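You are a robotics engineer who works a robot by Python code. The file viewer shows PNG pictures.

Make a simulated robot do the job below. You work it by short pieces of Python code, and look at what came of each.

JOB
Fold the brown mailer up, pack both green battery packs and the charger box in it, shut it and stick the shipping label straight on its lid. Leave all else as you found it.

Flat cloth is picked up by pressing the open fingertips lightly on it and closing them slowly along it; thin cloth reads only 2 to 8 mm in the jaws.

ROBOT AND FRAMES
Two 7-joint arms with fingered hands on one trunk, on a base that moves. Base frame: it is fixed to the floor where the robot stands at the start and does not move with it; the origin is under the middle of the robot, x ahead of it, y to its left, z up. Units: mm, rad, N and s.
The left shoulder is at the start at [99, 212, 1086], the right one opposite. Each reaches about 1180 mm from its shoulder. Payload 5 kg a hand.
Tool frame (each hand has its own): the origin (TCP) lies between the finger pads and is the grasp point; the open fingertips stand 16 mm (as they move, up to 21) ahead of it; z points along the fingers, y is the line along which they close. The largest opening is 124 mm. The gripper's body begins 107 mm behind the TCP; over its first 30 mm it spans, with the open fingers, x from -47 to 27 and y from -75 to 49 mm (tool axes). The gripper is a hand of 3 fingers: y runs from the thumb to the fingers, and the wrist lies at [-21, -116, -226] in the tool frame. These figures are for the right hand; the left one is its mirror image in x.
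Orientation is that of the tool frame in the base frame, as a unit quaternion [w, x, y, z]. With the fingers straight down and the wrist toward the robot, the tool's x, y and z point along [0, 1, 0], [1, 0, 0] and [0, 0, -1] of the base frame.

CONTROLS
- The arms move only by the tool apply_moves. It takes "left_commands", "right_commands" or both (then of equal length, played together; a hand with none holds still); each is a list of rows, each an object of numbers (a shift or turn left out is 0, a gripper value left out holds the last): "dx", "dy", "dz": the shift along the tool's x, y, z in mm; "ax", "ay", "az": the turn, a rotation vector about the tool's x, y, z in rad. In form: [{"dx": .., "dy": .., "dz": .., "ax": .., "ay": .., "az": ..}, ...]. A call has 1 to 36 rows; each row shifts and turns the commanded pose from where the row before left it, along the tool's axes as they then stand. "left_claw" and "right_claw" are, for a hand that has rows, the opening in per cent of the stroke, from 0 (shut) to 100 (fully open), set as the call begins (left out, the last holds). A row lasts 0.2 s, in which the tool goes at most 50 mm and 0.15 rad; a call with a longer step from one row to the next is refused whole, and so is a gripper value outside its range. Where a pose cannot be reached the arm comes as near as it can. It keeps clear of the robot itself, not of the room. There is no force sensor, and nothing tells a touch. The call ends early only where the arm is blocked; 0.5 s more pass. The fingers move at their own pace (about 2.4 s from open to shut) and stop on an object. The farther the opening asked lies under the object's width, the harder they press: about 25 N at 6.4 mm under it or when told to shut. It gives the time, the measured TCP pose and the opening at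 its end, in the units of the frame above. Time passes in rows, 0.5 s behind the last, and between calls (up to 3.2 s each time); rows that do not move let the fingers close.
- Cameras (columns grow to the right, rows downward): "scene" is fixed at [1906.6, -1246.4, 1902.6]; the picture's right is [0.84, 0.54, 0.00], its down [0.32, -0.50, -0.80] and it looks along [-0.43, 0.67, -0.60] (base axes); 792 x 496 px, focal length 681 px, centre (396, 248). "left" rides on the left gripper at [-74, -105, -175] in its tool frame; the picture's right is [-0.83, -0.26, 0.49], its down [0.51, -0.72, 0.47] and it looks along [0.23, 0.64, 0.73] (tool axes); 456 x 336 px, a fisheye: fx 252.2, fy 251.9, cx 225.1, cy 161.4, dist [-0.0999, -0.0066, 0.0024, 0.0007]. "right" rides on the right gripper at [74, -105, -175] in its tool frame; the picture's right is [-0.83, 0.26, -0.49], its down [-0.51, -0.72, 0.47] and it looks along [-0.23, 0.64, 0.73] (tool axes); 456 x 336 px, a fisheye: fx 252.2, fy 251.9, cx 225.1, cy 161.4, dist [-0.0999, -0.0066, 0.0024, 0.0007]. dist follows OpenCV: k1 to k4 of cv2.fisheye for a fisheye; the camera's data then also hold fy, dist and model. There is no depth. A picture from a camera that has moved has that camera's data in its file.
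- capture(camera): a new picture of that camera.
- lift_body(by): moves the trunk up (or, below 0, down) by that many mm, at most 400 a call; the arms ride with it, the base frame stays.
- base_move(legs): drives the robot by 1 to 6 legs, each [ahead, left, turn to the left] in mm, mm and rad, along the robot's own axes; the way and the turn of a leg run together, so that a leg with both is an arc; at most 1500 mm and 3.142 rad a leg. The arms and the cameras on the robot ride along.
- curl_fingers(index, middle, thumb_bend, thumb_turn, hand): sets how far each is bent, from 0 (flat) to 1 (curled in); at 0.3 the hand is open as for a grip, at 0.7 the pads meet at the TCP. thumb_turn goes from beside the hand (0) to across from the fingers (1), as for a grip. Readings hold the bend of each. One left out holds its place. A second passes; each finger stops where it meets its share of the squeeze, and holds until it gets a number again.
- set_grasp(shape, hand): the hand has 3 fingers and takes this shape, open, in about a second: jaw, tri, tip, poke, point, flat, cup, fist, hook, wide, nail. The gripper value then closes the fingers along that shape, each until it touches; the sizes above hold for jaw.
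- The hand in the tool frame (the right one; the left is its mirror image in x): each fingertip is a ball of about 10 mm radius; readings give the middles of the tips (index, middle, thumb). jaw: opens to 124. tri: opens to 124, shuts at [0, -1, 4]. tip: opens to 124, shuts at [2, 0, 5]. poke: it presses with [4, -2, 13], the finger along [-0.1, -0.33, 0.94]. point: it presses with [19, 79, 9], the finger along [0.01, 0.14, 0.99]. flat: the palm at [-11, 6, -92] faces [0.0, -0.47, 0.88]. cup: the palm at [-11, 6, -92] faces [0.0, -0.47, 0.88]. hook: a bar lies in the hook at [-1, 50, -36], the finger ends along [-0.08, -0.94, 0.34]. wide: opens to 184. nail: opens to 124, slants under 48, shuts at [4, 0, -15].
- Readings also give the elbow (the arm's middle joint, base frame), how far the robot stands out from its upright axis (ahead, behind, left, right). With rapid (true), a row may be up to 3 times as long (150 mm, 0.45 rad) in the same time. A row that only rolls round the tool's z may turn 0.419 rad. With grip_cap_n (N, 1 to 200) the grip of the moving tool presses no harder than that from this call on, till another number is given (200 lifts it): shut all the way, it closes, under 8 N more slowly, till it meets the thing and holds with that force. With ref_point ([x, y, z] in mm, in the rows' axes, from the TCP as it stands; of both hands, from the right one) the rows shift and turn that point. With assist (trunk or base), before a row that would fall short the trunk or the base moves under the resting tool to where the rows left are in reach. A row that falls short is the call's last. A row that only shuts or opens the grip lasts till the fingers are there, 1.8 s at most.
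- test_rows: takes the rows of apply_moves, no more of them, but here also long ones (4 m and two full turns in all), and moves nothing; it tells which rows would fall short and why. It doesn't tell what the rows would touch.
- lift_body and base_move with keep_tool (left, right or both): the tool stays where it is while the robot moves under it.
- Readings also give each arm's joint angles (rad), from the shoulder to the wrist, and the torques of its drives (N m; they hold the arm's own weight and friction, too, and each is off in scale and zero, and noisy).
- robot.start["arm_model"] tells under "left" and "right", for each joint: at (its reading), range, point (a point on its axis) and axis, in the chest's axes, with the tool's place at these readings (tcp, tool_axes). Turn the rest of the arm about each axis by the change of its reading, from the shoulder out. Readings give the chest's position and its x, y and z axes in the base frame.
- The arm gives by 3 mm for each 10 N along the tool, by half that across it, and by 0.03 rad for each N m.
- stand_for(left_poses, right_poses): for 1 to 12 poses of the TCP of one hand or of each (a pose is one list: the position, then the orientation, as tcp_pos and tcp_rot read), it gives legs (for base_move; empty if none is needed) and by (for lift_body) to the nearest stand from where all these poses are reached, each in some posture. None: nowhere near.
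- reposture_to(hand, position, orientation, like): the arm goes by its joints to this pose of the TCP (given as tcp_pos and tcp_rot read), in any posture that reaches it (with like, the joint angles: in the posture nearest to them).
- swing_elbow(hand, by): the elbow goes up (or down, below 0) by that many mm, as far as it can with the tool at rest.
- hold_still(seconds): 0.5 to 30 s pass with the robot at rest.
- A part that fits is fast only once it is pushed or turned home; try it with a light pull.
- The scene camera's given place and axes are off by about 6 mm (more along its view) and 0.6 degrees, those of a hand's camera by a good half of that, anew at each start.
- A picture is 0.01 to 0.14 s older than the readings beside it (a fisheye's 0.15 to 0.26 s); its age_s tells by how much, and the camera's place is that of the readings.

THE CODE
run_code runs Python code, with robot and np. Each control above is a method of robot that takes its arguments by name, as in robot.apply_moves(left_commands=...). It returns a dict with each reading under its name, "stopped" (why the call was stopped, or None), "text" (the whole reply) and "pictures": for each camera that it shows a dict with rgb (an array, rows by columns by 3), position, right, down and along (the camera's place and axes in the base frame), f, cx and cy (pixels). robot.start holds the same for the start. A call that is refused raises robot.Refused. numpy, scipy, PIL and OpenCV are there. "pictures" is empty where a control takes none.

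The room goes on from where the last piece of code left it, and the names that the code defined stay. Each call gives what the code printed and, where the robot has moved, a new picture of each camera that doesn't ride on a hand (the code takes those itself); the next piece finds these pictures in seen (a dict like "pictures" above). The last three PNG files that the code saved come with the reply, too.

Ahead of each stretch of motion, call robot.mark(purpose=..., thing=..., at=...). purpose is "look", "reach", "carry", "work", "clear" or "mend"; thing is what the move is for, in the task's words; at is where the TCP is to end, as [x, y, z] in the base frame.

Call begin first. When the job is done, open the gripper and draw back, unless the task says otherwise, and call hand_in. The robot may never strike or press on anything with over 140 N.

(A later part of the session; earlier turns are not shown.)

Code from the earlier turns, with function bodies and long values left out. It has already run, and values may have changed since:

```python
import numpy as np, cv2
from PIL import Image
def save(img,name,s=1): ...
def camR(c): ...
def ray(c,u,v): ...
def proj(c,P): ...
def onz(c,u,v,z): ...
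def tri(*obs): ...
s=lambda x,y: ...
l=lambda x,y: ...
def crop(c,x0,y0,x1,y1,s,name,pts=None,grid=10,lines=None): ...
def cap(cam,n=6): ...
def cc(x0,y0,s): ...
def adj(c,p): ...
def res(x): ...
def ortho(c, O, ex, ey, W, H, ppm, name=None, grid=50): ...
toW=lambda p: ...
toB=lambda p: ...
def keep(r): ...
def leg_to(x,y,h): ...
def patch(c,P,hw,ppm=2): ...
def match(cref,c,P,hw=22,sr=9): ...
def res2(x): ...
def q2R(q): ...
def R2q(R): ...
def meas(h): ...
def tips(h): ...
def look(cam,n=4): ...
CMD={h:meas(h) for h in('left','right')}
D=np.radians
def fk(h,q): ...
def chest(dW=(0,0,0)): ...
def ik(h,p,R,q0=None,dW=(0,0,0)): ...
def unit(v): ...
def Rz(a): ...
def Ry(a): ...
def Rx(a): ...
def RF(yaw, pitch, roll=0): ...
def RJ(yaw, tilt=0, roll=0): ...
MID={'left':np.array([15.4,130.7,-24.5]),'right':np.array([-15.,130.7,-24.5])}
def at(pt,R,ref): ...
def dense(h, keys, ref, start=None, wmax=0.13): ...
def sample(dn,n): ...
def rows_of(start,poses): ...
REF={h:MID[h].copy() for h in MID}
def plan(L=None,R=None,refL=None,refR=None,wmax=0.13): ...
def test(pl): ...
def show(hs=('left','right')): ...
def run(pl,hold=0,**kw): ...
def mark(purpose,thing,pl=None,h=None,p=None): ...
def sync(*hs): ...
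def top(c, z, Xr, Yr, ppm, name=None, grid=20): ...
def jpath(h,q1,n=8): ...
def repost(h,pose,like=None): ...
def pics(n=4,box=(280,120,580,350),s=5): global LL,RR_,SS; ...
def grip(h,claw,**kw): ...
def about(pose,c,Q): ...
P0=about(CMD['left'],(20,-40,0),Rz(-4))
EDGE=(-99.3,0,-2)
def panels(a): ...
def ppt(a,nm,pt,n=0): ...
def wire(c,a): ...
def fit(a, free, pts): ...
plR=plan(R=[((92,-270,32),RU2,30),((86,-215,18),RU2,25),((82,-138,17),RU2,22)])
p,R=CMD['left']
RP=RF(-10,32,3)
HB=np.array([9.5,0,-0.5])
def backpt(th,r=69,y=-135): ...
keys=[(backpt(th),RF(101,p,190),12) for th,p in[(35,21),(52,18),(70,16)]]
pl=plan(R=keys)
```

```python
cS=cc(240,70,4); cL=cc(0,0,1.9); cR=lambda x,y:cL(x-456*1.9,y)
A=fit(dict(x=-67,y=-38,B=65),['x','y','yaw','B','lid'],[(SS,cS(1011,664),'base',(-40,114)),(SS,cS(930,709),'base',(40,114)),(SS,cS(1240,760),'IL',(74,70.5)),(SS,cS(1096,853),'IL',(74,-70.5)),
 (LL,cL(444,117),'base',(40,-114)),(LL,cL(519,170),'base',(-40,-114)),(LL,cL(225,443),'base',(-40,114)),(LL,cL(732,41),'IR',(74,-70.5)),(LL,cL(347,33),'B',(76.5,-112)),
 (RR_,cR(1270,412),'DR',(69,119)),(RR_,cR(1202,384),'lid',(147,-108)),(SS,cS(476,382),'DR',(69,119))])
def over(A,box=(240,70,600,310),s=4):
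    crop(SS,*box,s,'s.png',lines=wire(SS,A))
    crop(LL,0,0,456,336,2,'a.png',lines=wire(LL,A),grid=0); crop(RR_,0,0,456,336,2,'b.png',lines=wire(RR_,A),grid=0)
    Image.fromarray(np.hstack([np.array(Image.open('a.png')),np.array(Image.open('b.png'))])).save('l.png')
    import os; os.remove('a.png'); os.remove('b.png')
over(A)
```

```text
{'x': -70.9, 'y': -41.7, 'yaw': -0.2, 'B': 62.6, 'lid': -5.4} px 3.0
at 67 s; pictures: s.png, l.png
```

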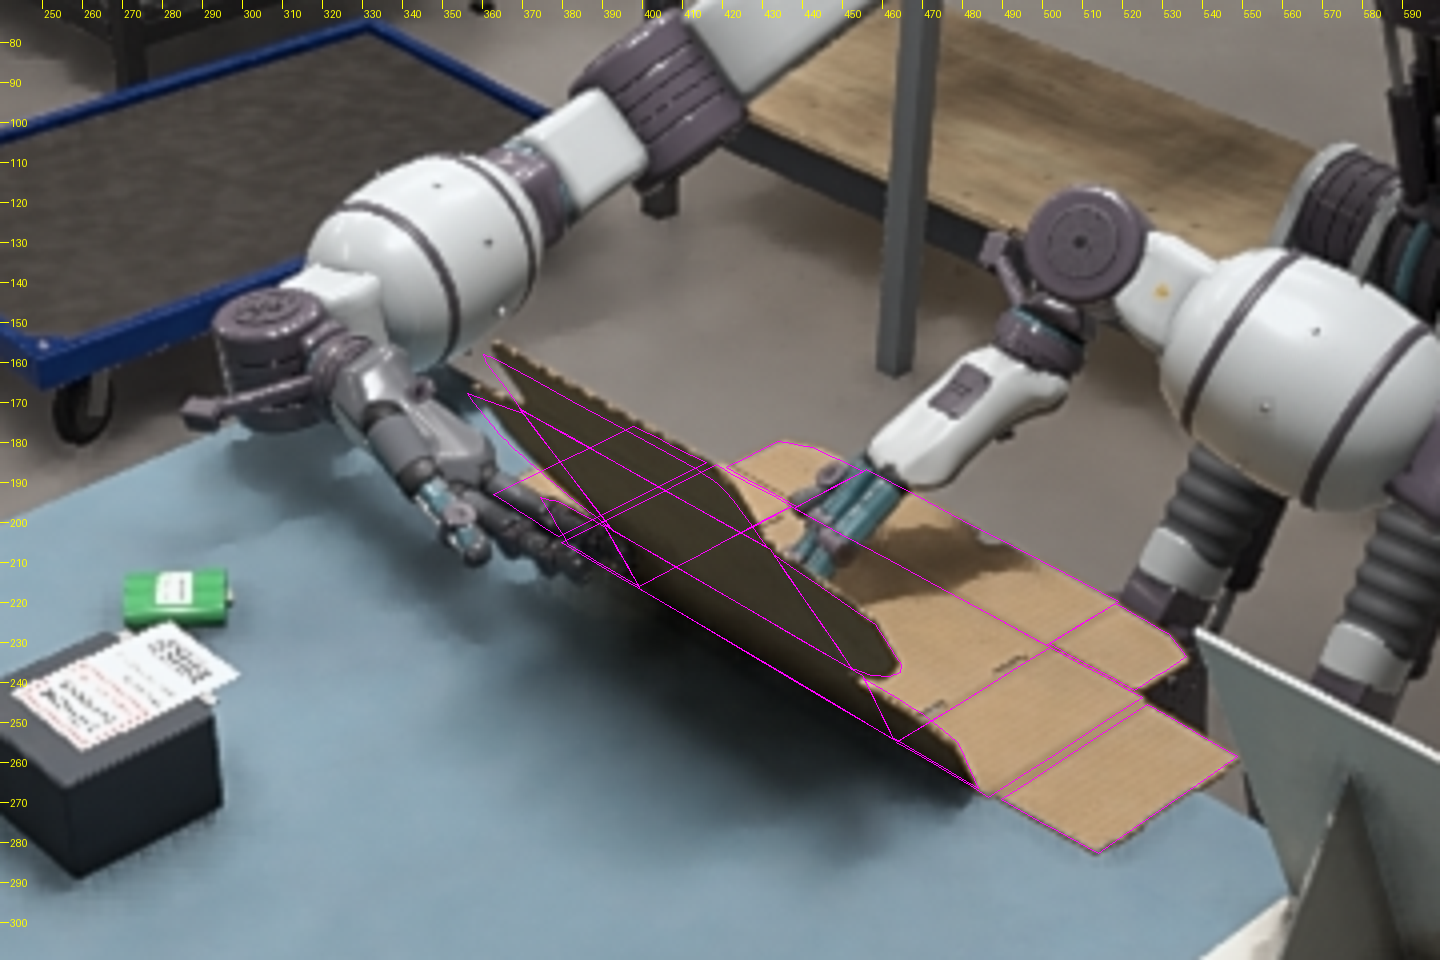

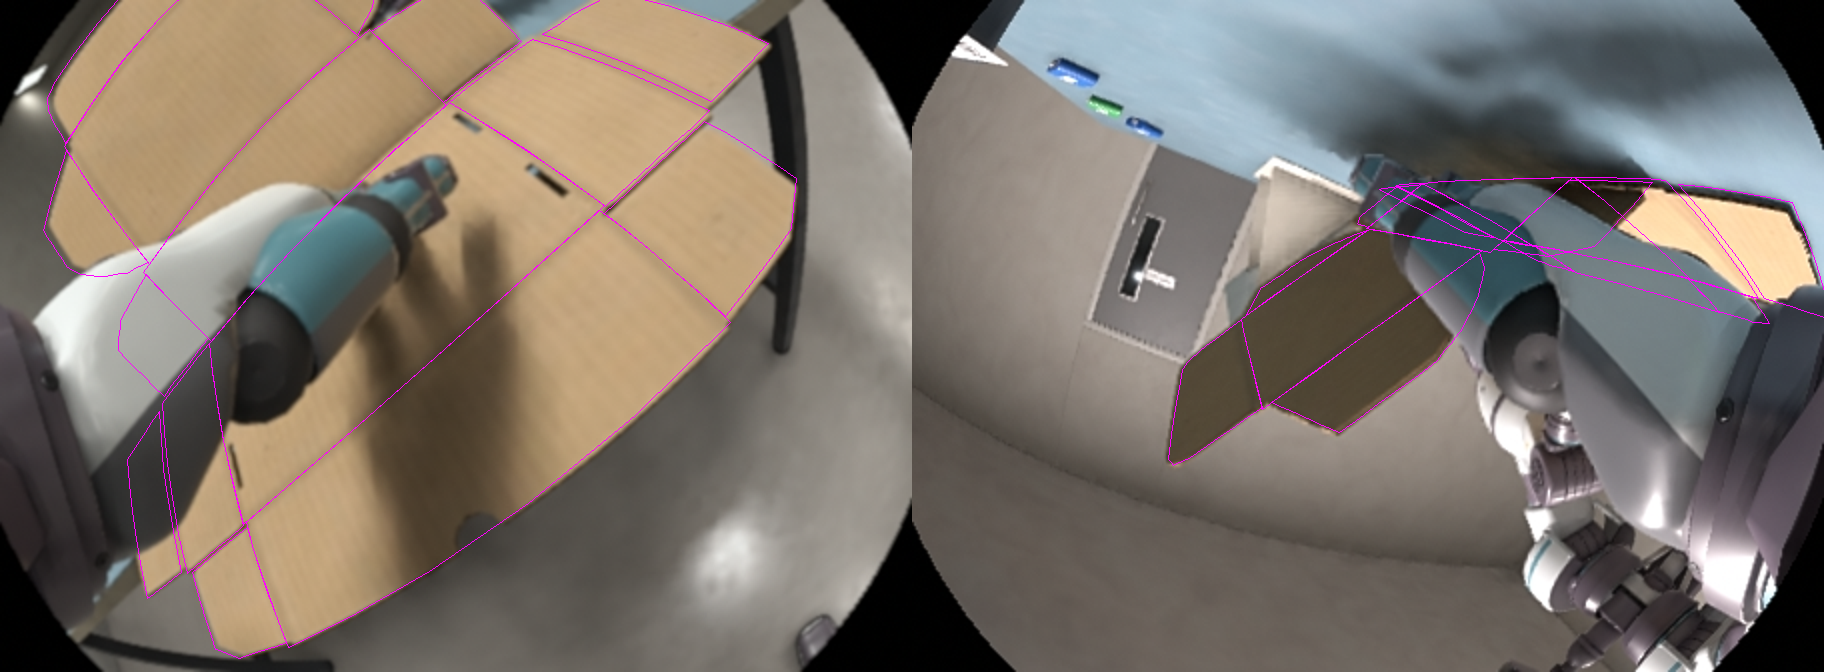

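```python
HB[0]=5.5
keys=[(backpt(th,67,y),RF(101,16,188),12) for th,y in[(85,-120),(103,-108),(121,-105)]]
pl=plan(R=keys); mark('work','brown mailer',pl); r=run(pl); show(['left'])
pics(); over(dict(A,B=117,lid=0))
```

```text
t 69.0 rows 7
right tcp [  23.9 -174.7  170.3] off [2.3 1.5 1.7] rot mrad [  7.4  -5.5 -14.8] ref off [4.  2.8 2. ] w 0.0 [0.0, 0.0, 0.7, 0.0]
   tips [[17.2, -110.4, 65.0], [-13.9, -100.9, 70.2], [60.8, -160.2, 74.9]] elbow [-399. -529.  113.] q [0.977, 0.604, -0.609, 1.344, 2.508, -1.375, 1.684]
left tcp [-166.3  -45.2  -11.7] off [-0.9  0.7  4.5] rot mrad [ -7.5 -47.1  -2.7] ref off [-1.9  0.5 10.8] w 0.0 [0.0, 0.0, 0.32, 0.0]
   tips [[-51.9, -85.8, 16.8], [-34.7, -58.0, 11.1], [-108.4, -111.8, 42.2]] elbow [-369.  409.  124.] q [1.063, 0.648, -1.175, 2.274, 0.295, -1.607, 1.103]
at 69 s; pictures: scene, s.png, l.png
```

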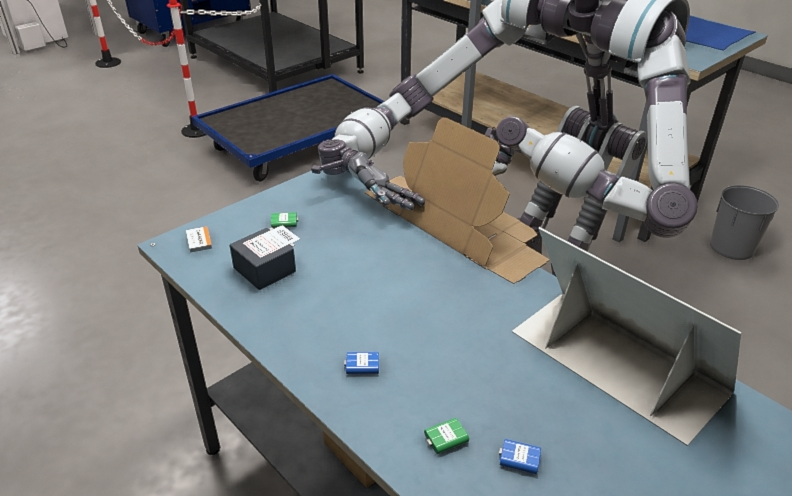

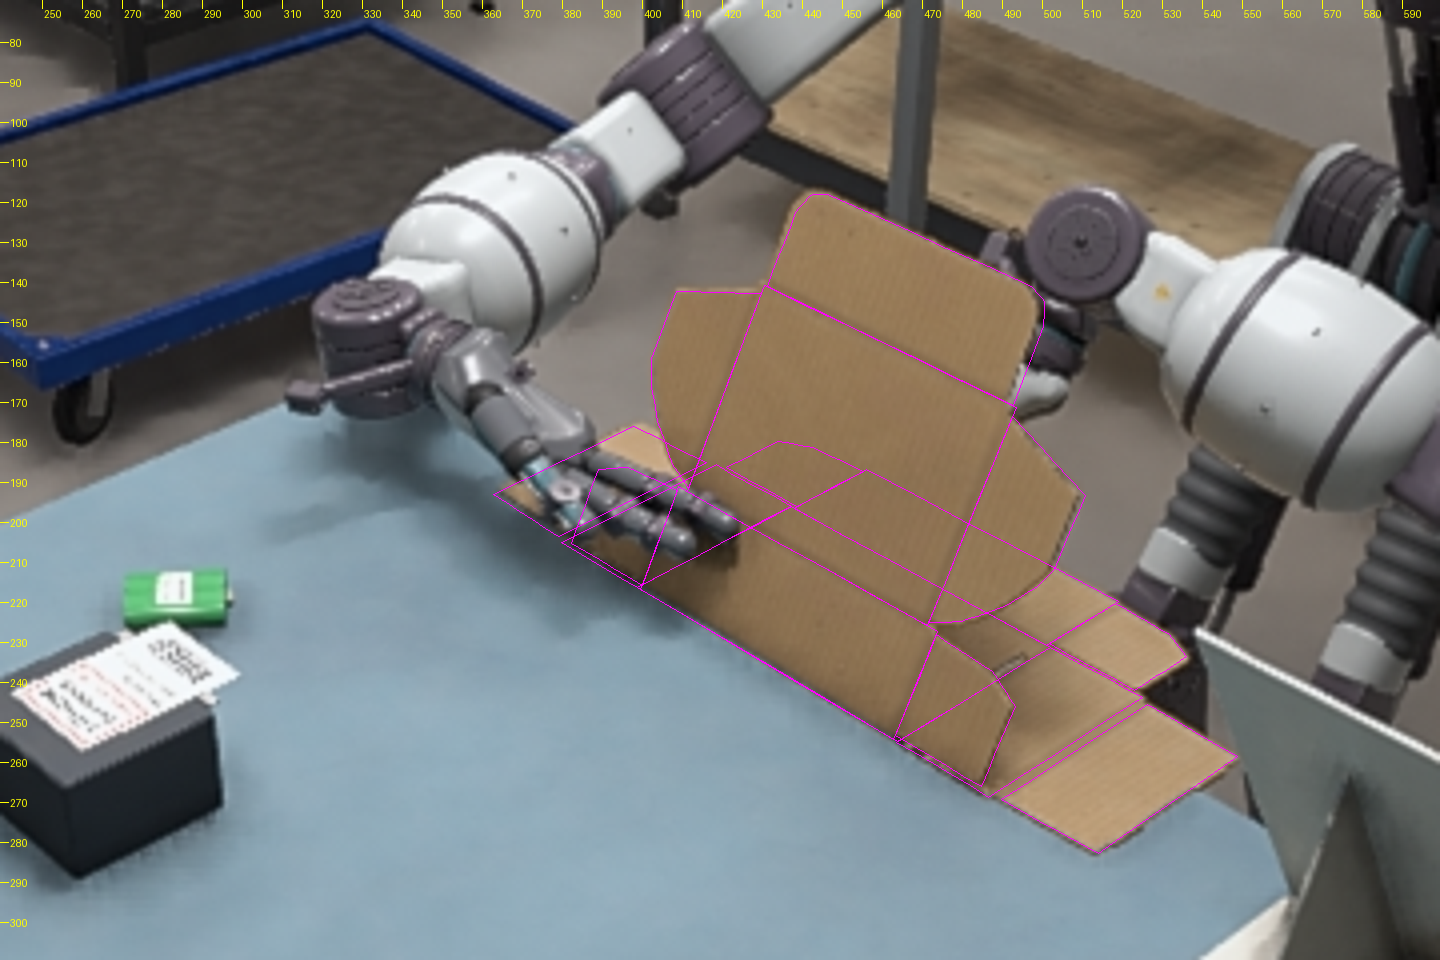

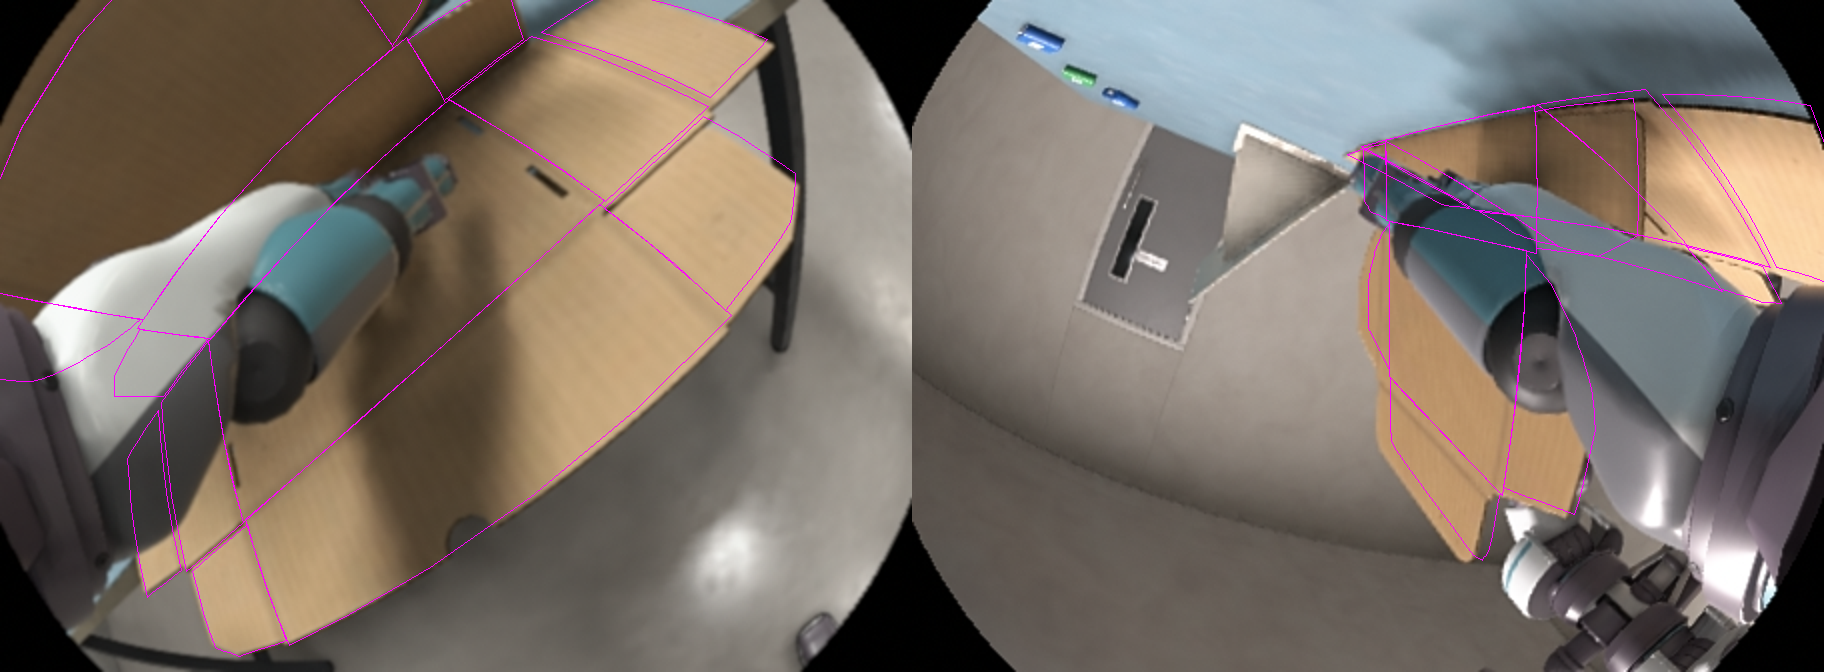

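```python
keys=[(backpt(th,67,y),None,14) for th,y in[(100,-110),(78,-125)]]
pl=plan(R=keys); mark('clear','brown mailer',pl); r=run(pl)
pics(); over(dict(A,B=90,lid=0))
```

```text
t 71.0 rows 4
right tcp [  74.  -195.4  169.2] off [2.6 0.7 0.8] rot mrad [ 5.7 -1.3 -7.3] ref off [3.3 1.6 1.1] w 0.0 [0.0, 0.0, 0.7, 0.0]
   tips [[66.3, -131.4, 63.9], [33.7, -124.9, 55.3], [110.4, -180.9, 73.6]] elbow [-357. -506.  127.] q [1.082, 0.545, -0.616, 1.136, 2.494, -1.489, 1.669]
at 71 s; pictures: scene, s.png, l.png
```

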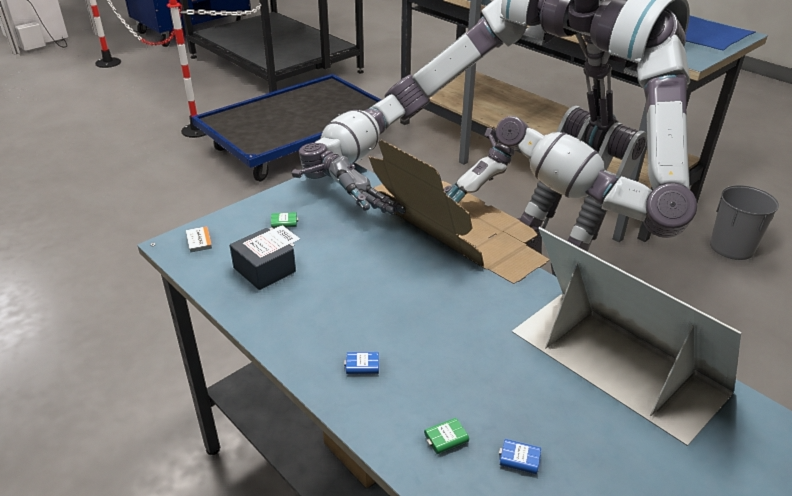

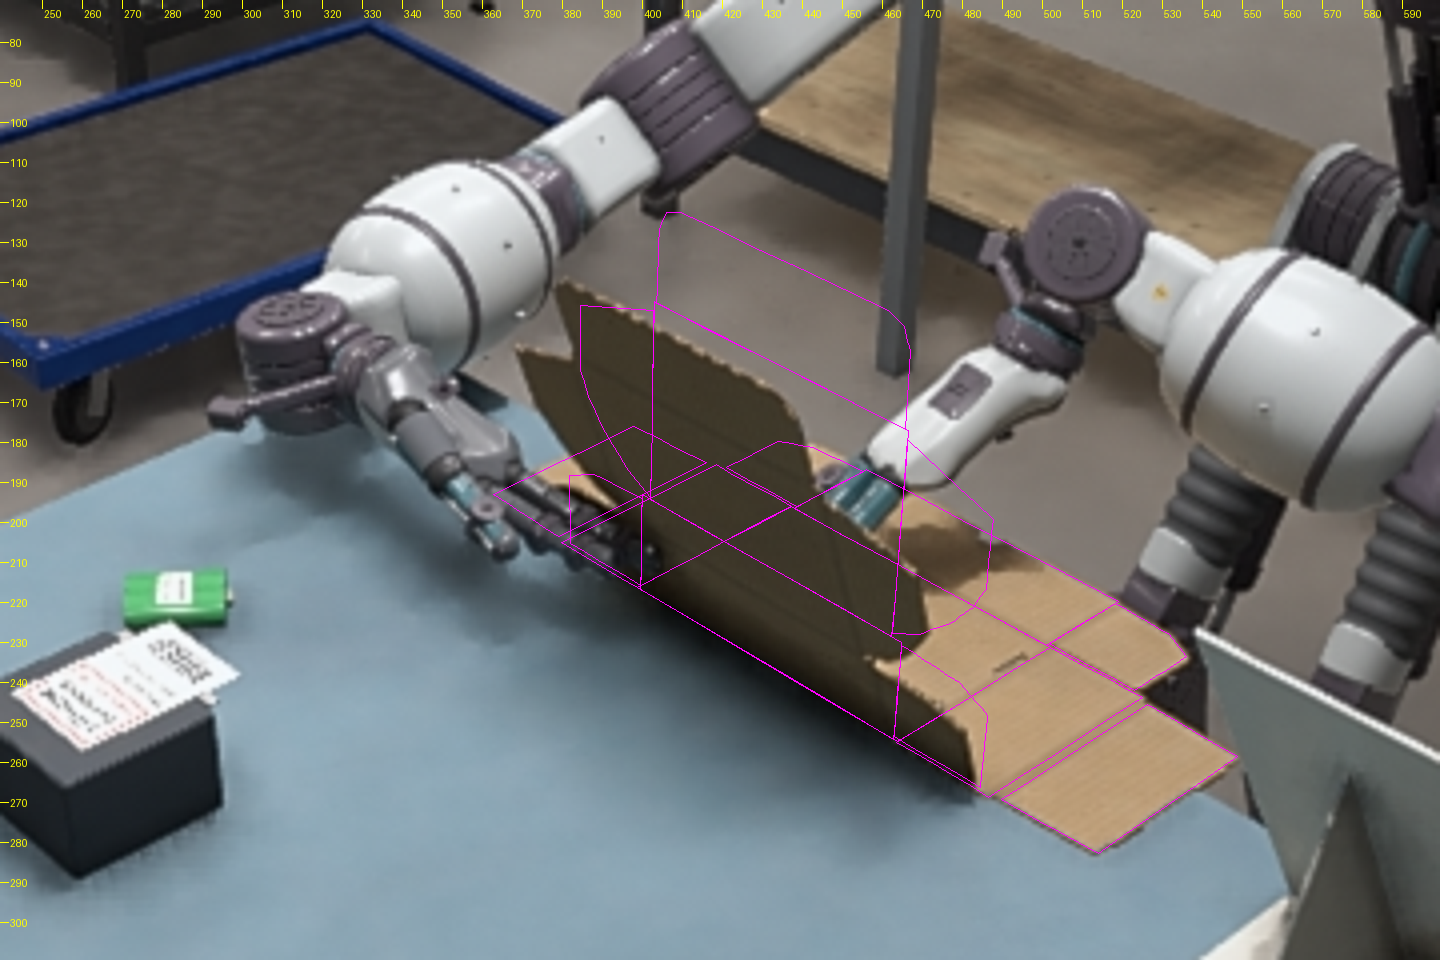

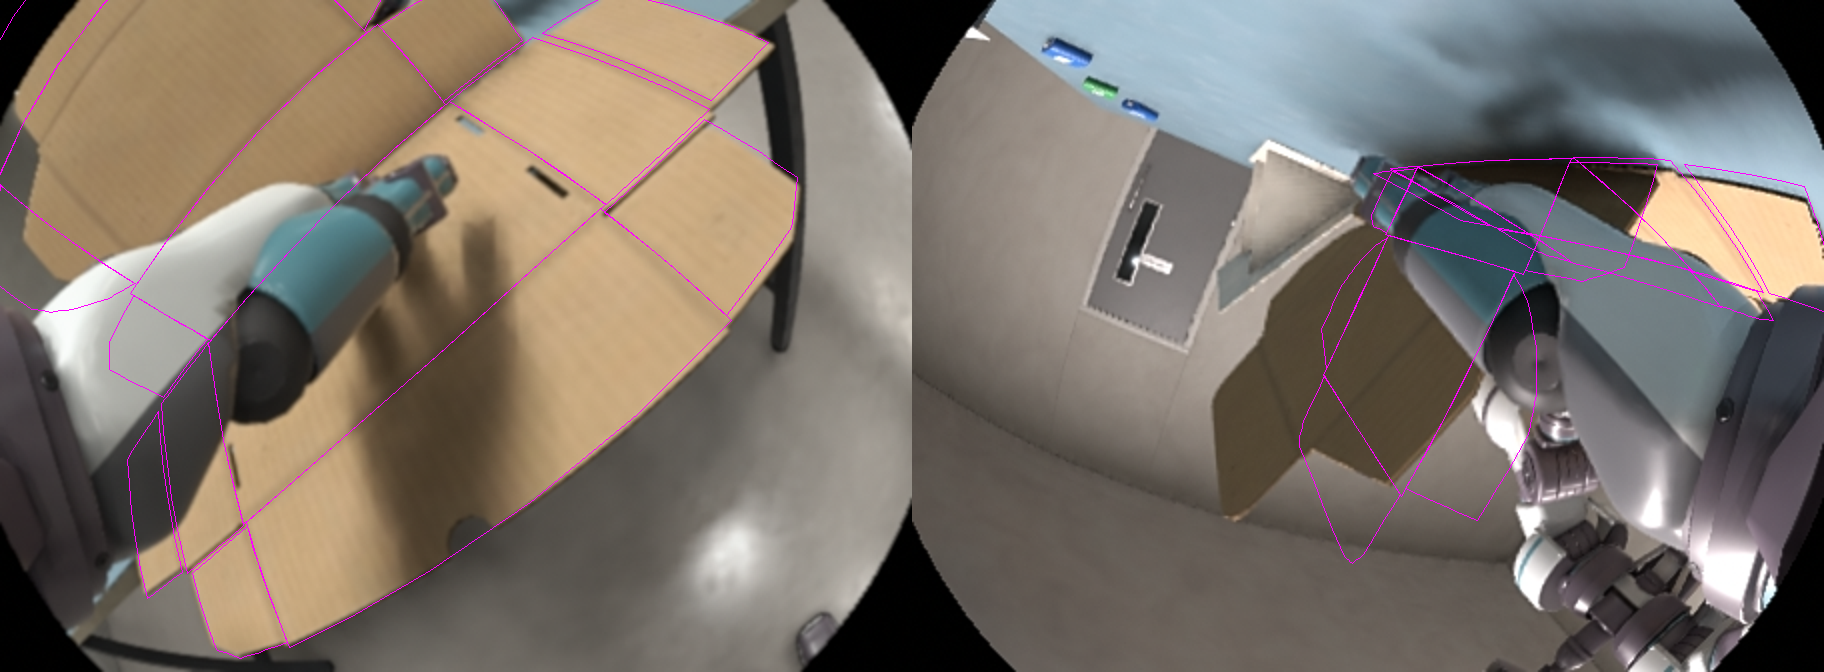

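```python
keys=[(backpt(th,67,y),RF(101,p,190),14) for th,y,p in[(62,-130,18),(45,-135,20)]]
pl=plan(R=keys); mark('clear','brown mailer',pl); r=run(pl)
pics()
def fan(A,key,vals,pan,box=(240,70,600,310),s=4,c=None,name='s.png'):
    c=c or SS; ls=[]
    for v in vals:
        a=dict(A,**{key:v}); w=dict(zip(panels(a),wire(c,a))); ls+=[w[p] for p in pan]
    crop(c,*box,s,name,lines=ls)
fan(dict(A,lid=-2),'B',[50,60,70],['tuck','BL'],(320,110,540,290),6)
```

```text
t 72.2 rows 3
right tcp [ 103.5 -196.4  149.7] off [0.3 2.1 0.9] rot mrad [ 2.4  0.7 -0.4] ref off [0.3 2.4 1.1] w 0.0 [0.0, 0.01, 0.7, 0.0]
   tips [[93.7, -140.7, 39.9], [61.8, -130.9, 46.0], [137.8, -189.5, 52.5]] elbow [-332. -495.  146.] q [1.155, 0.513, -0.654, 1.007, 2.435, -1.525, 1.67]
at 72 s; pictures: scene, l.png, s.png
```

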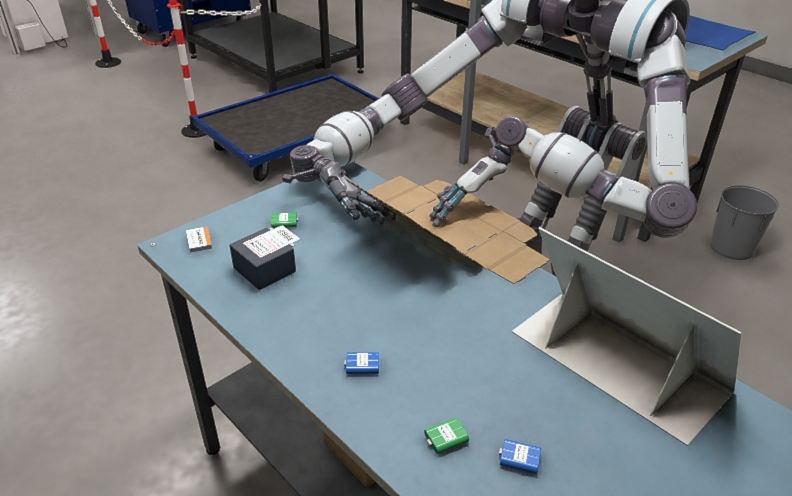

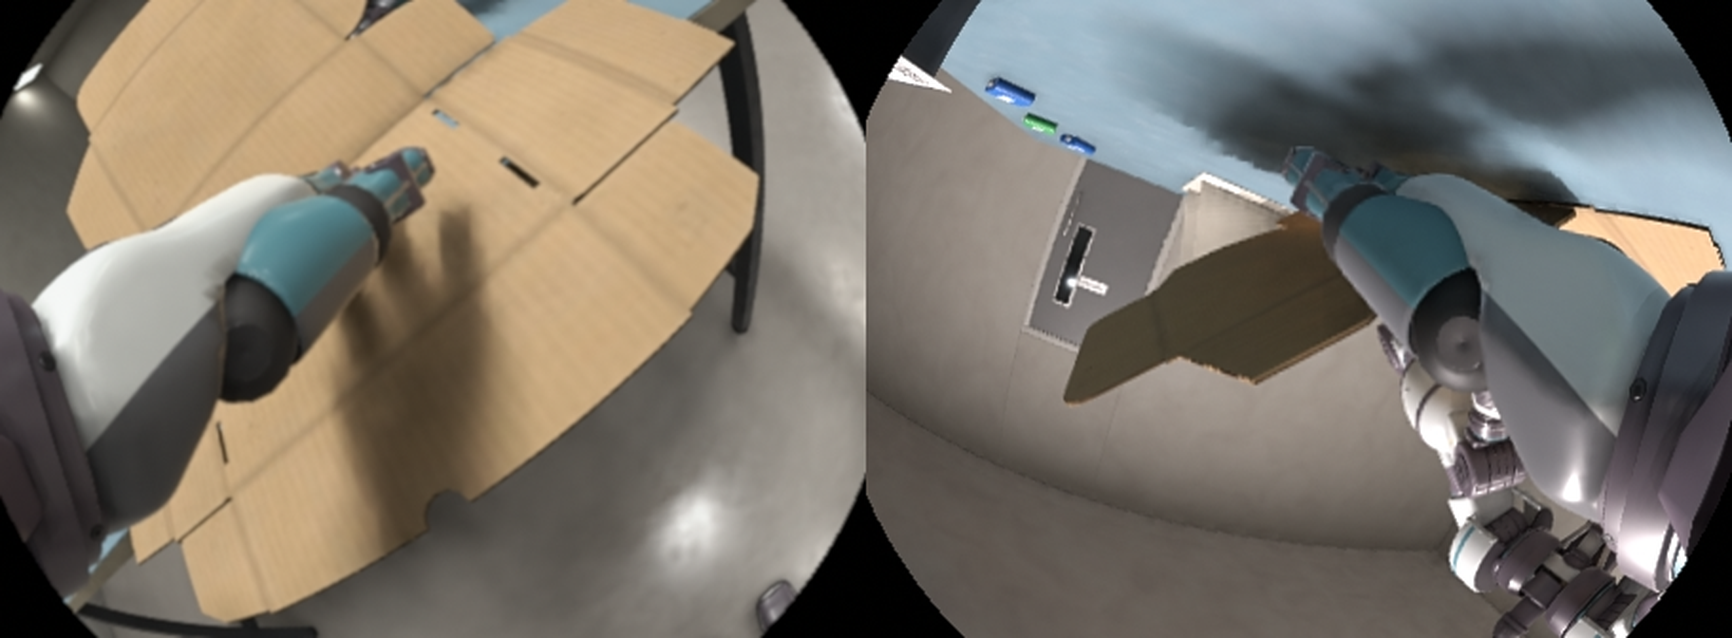

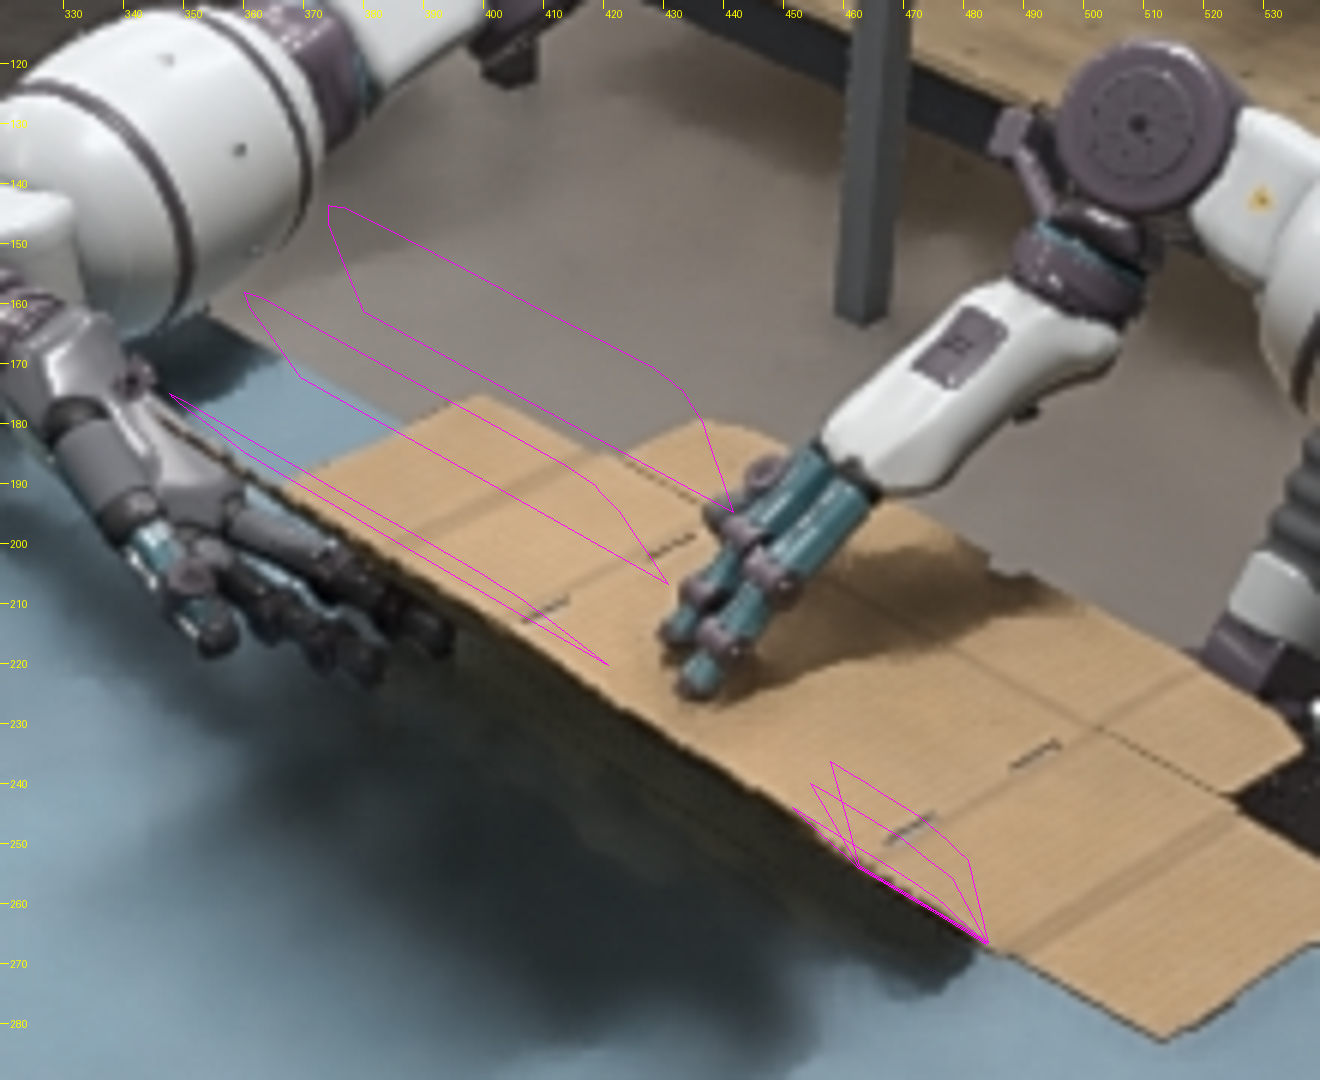

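```python
keys=[(backpt(24,70,-138),RF(100,23,192),12)]
pl=plan(R=keys); mark('clear','brown mailer',pl); r=run(pl)
pics()
fan(dict(A,lid=-3),'B',[20,30,40],['tuck','BL'],(290,140,510,320),6)
```

```text
t 73.3 rows 3
right tcp [ 119.9 -195.4  129.5] off [ 3.   1.  -0.5] rot mrad [ 6.5  2.7 -5.2] ref off [ 3.   1.9 -0. ] w 0.0 [0.0, 0.01, 0.7, 0.0]
   tips [[109.2, -145.3, 17.1], [77.9, -134.1, 23.4], [152.0, -194.9, 31.3]] elbow [-326. -488.  147.] q [1.176, 0.503, -0.674, 0.96, 2.393, -1.503, 1.677]
at 73 s; pictures: scene, l.png, s.png
```

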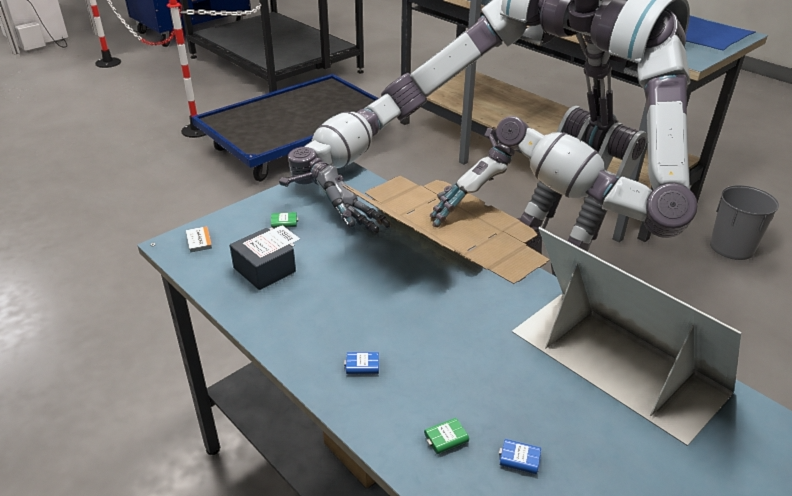

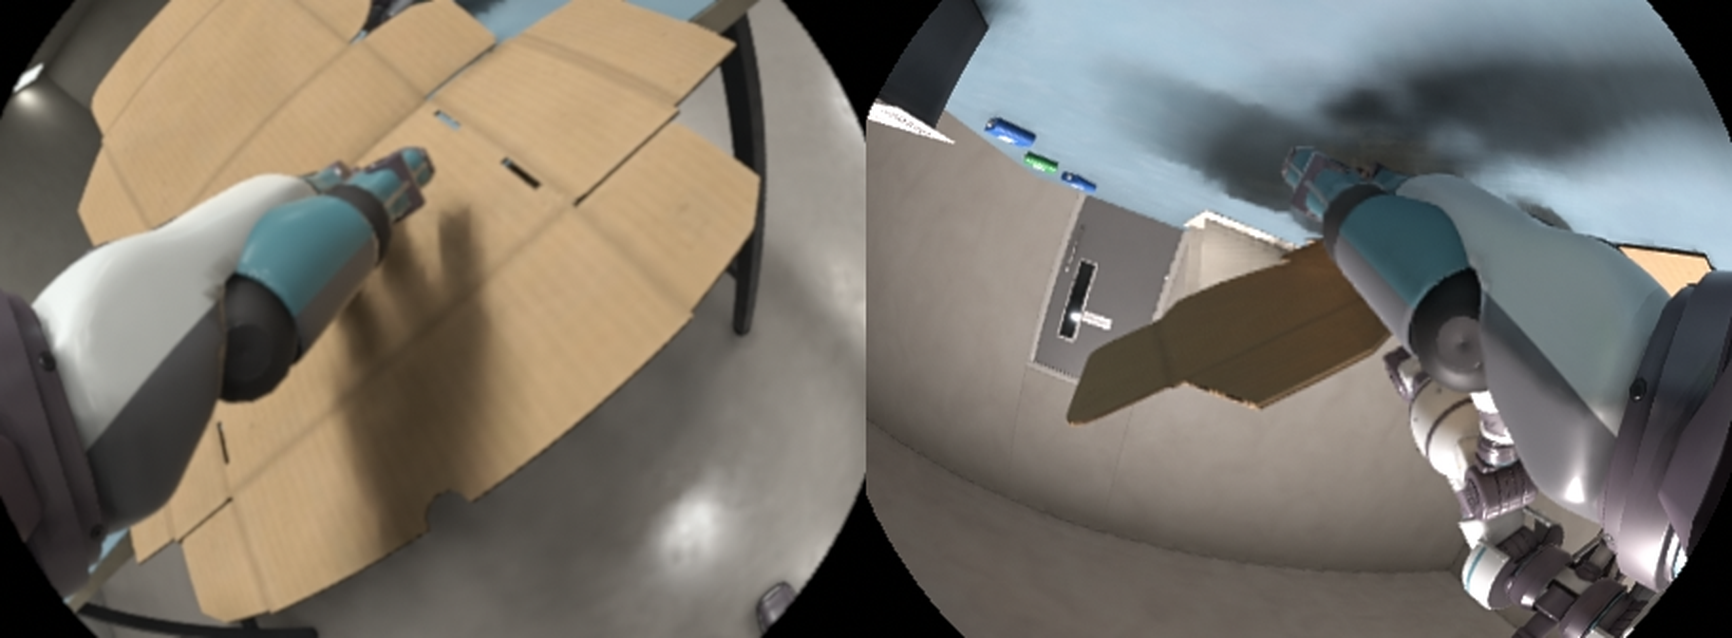

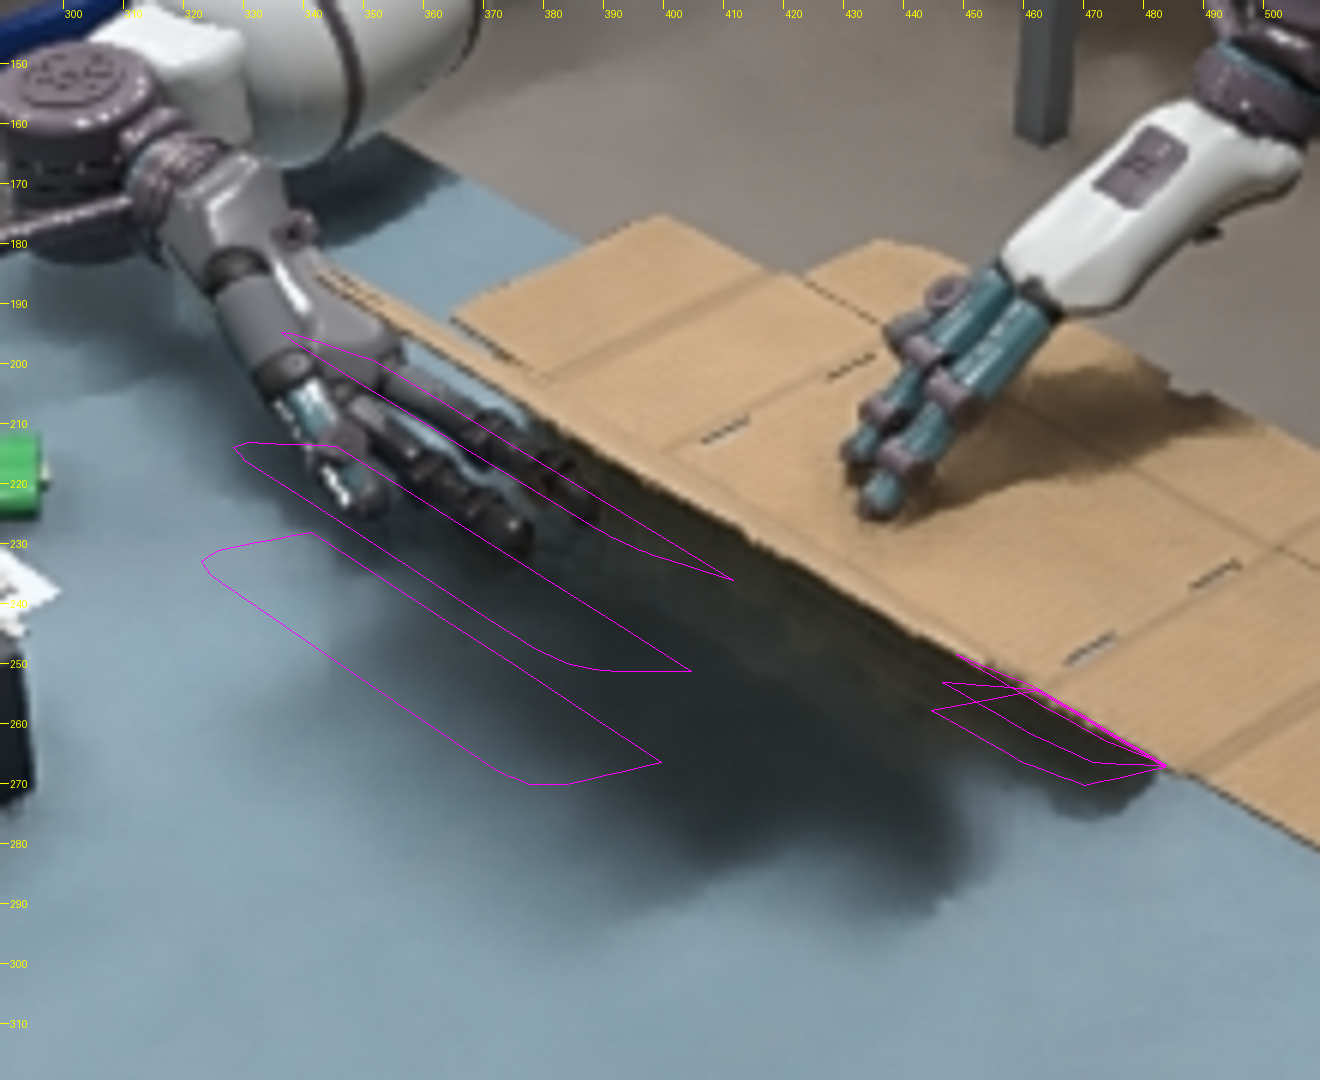

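```python
RP2=RF(-25,14,-2)
pl=plan(L=[((-33,-58,0),RF(-18,22,0),10),((-33,-58,-1),RP2,10)],R=[(backpt(48,68,-130),RF(101,20,190),16),(backpt(85,67,-112),RF(101,16,188),16)])
test(pl); mark('work','brown mailer',pl,'right'); r=run(pl)
keys=[(backpt(th,67,y),RF(101,p,186),14) for th,y,p in[(105,-102,16),(125,-98,18),(140,-98,21),(150,-98,22)]]
pl=plan(R=keys); test(pl); mark('work','brown mailer',pl); r=run(pl); show(['left'])
pics(); over(dict(A,B=146,lid=1))
```

```text
5 rows: every row is in reach
left fingertips at the last pose, as now bent (base frame): [[1189.0, 124.0, 853.0], [1205.0, 94.0, 848.0], [1196.0, 188.0, 868.0]]
right fingertips at the last pose, as now bent (base frame): [[1123.0, 20.0, 917.0], [1139.0, 49.0, 923.0], [1064.0, -11.0, 927.0]]
t 74.8 rows 5
left tcp [-151.5  -21.7  -51.7] off [-1.4  1.9  4.3] rot mrad [-13.1 -40.7   3.3] ref off [-3.6  3.1  9.5] w 0.0 [0.0, 0.0, 0.32, 0.0]
   tips [[-61.8, -78.4, 12.1], [-36.1, -54.2, 10.2], [-126.5, -86.6, 24.8]] elbow [-452.  492.  146.] q [0.908, 0.859, -1.196, 2.26, -0.007, -1.014, 1.086]
right tcp [  65.1 -182.3  173.2] off [1.5 0.8 2.2] rot mrad [-0.4 -2.5 -6.9] ref off [2.3 1.  2.1] w 0.0 [0.0, 0.0, 0.7, 0.0]
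   tips [[57.5, -119.0, 67.5], [26.6, -112.7, 65.2], [101.6, -168.3, 77.6]] elbow [-365. -506.  122.] q [1.068, 0.546, -0.616, 1.185, 2.485, -1.456, 1.684]
6 rows: every row is in reach
right fingertips at the last pose, as now bent (base frame): [[1154.0, 84.0, 897.0], [1167.0, 114.0, 893.0], [1097.0, 53.0, 914.0]]
t 76.7 rows 6
right tcp [  -9.2 -157.3  161.1] off [1.8 0.8 4. ] rot mrad [ 11.1 -12.4 -16.3] ref off [4.2 2.6 4.3] w 0.0 [0.0, 0.02, 0.7, 0.0]
   tips [[-10.2, -103.2, 50.1], [-40.3, -93.5, 53.7], [33.1, -151.4, 67.0]] elbow [-416. -549.  111.] q [0.946, 0.649, -0.627, 1.457, 2.429, -1.314, 1.681]
left tcp [-150.7  -24.   -51.2] off [-0.6 -0.4  4.8] rot mrad [-19.3 -46.4   0.5] ref off [-3.3  0.7 10.9] w 119.2 [0.0, 0.0, 0.32, 0.0]
   tips [[-61.5, -80.1, 12.5], [-36.1, -57.3, 11.4], [-126.3, -88.6, 25.8]] elbow [-451.  491.  146.] q [0.904, 0.86, -1.194, 2.258, -0.012, -1.004, 1.087]
at 77 s; pictures: scene, s.png, l.png
```

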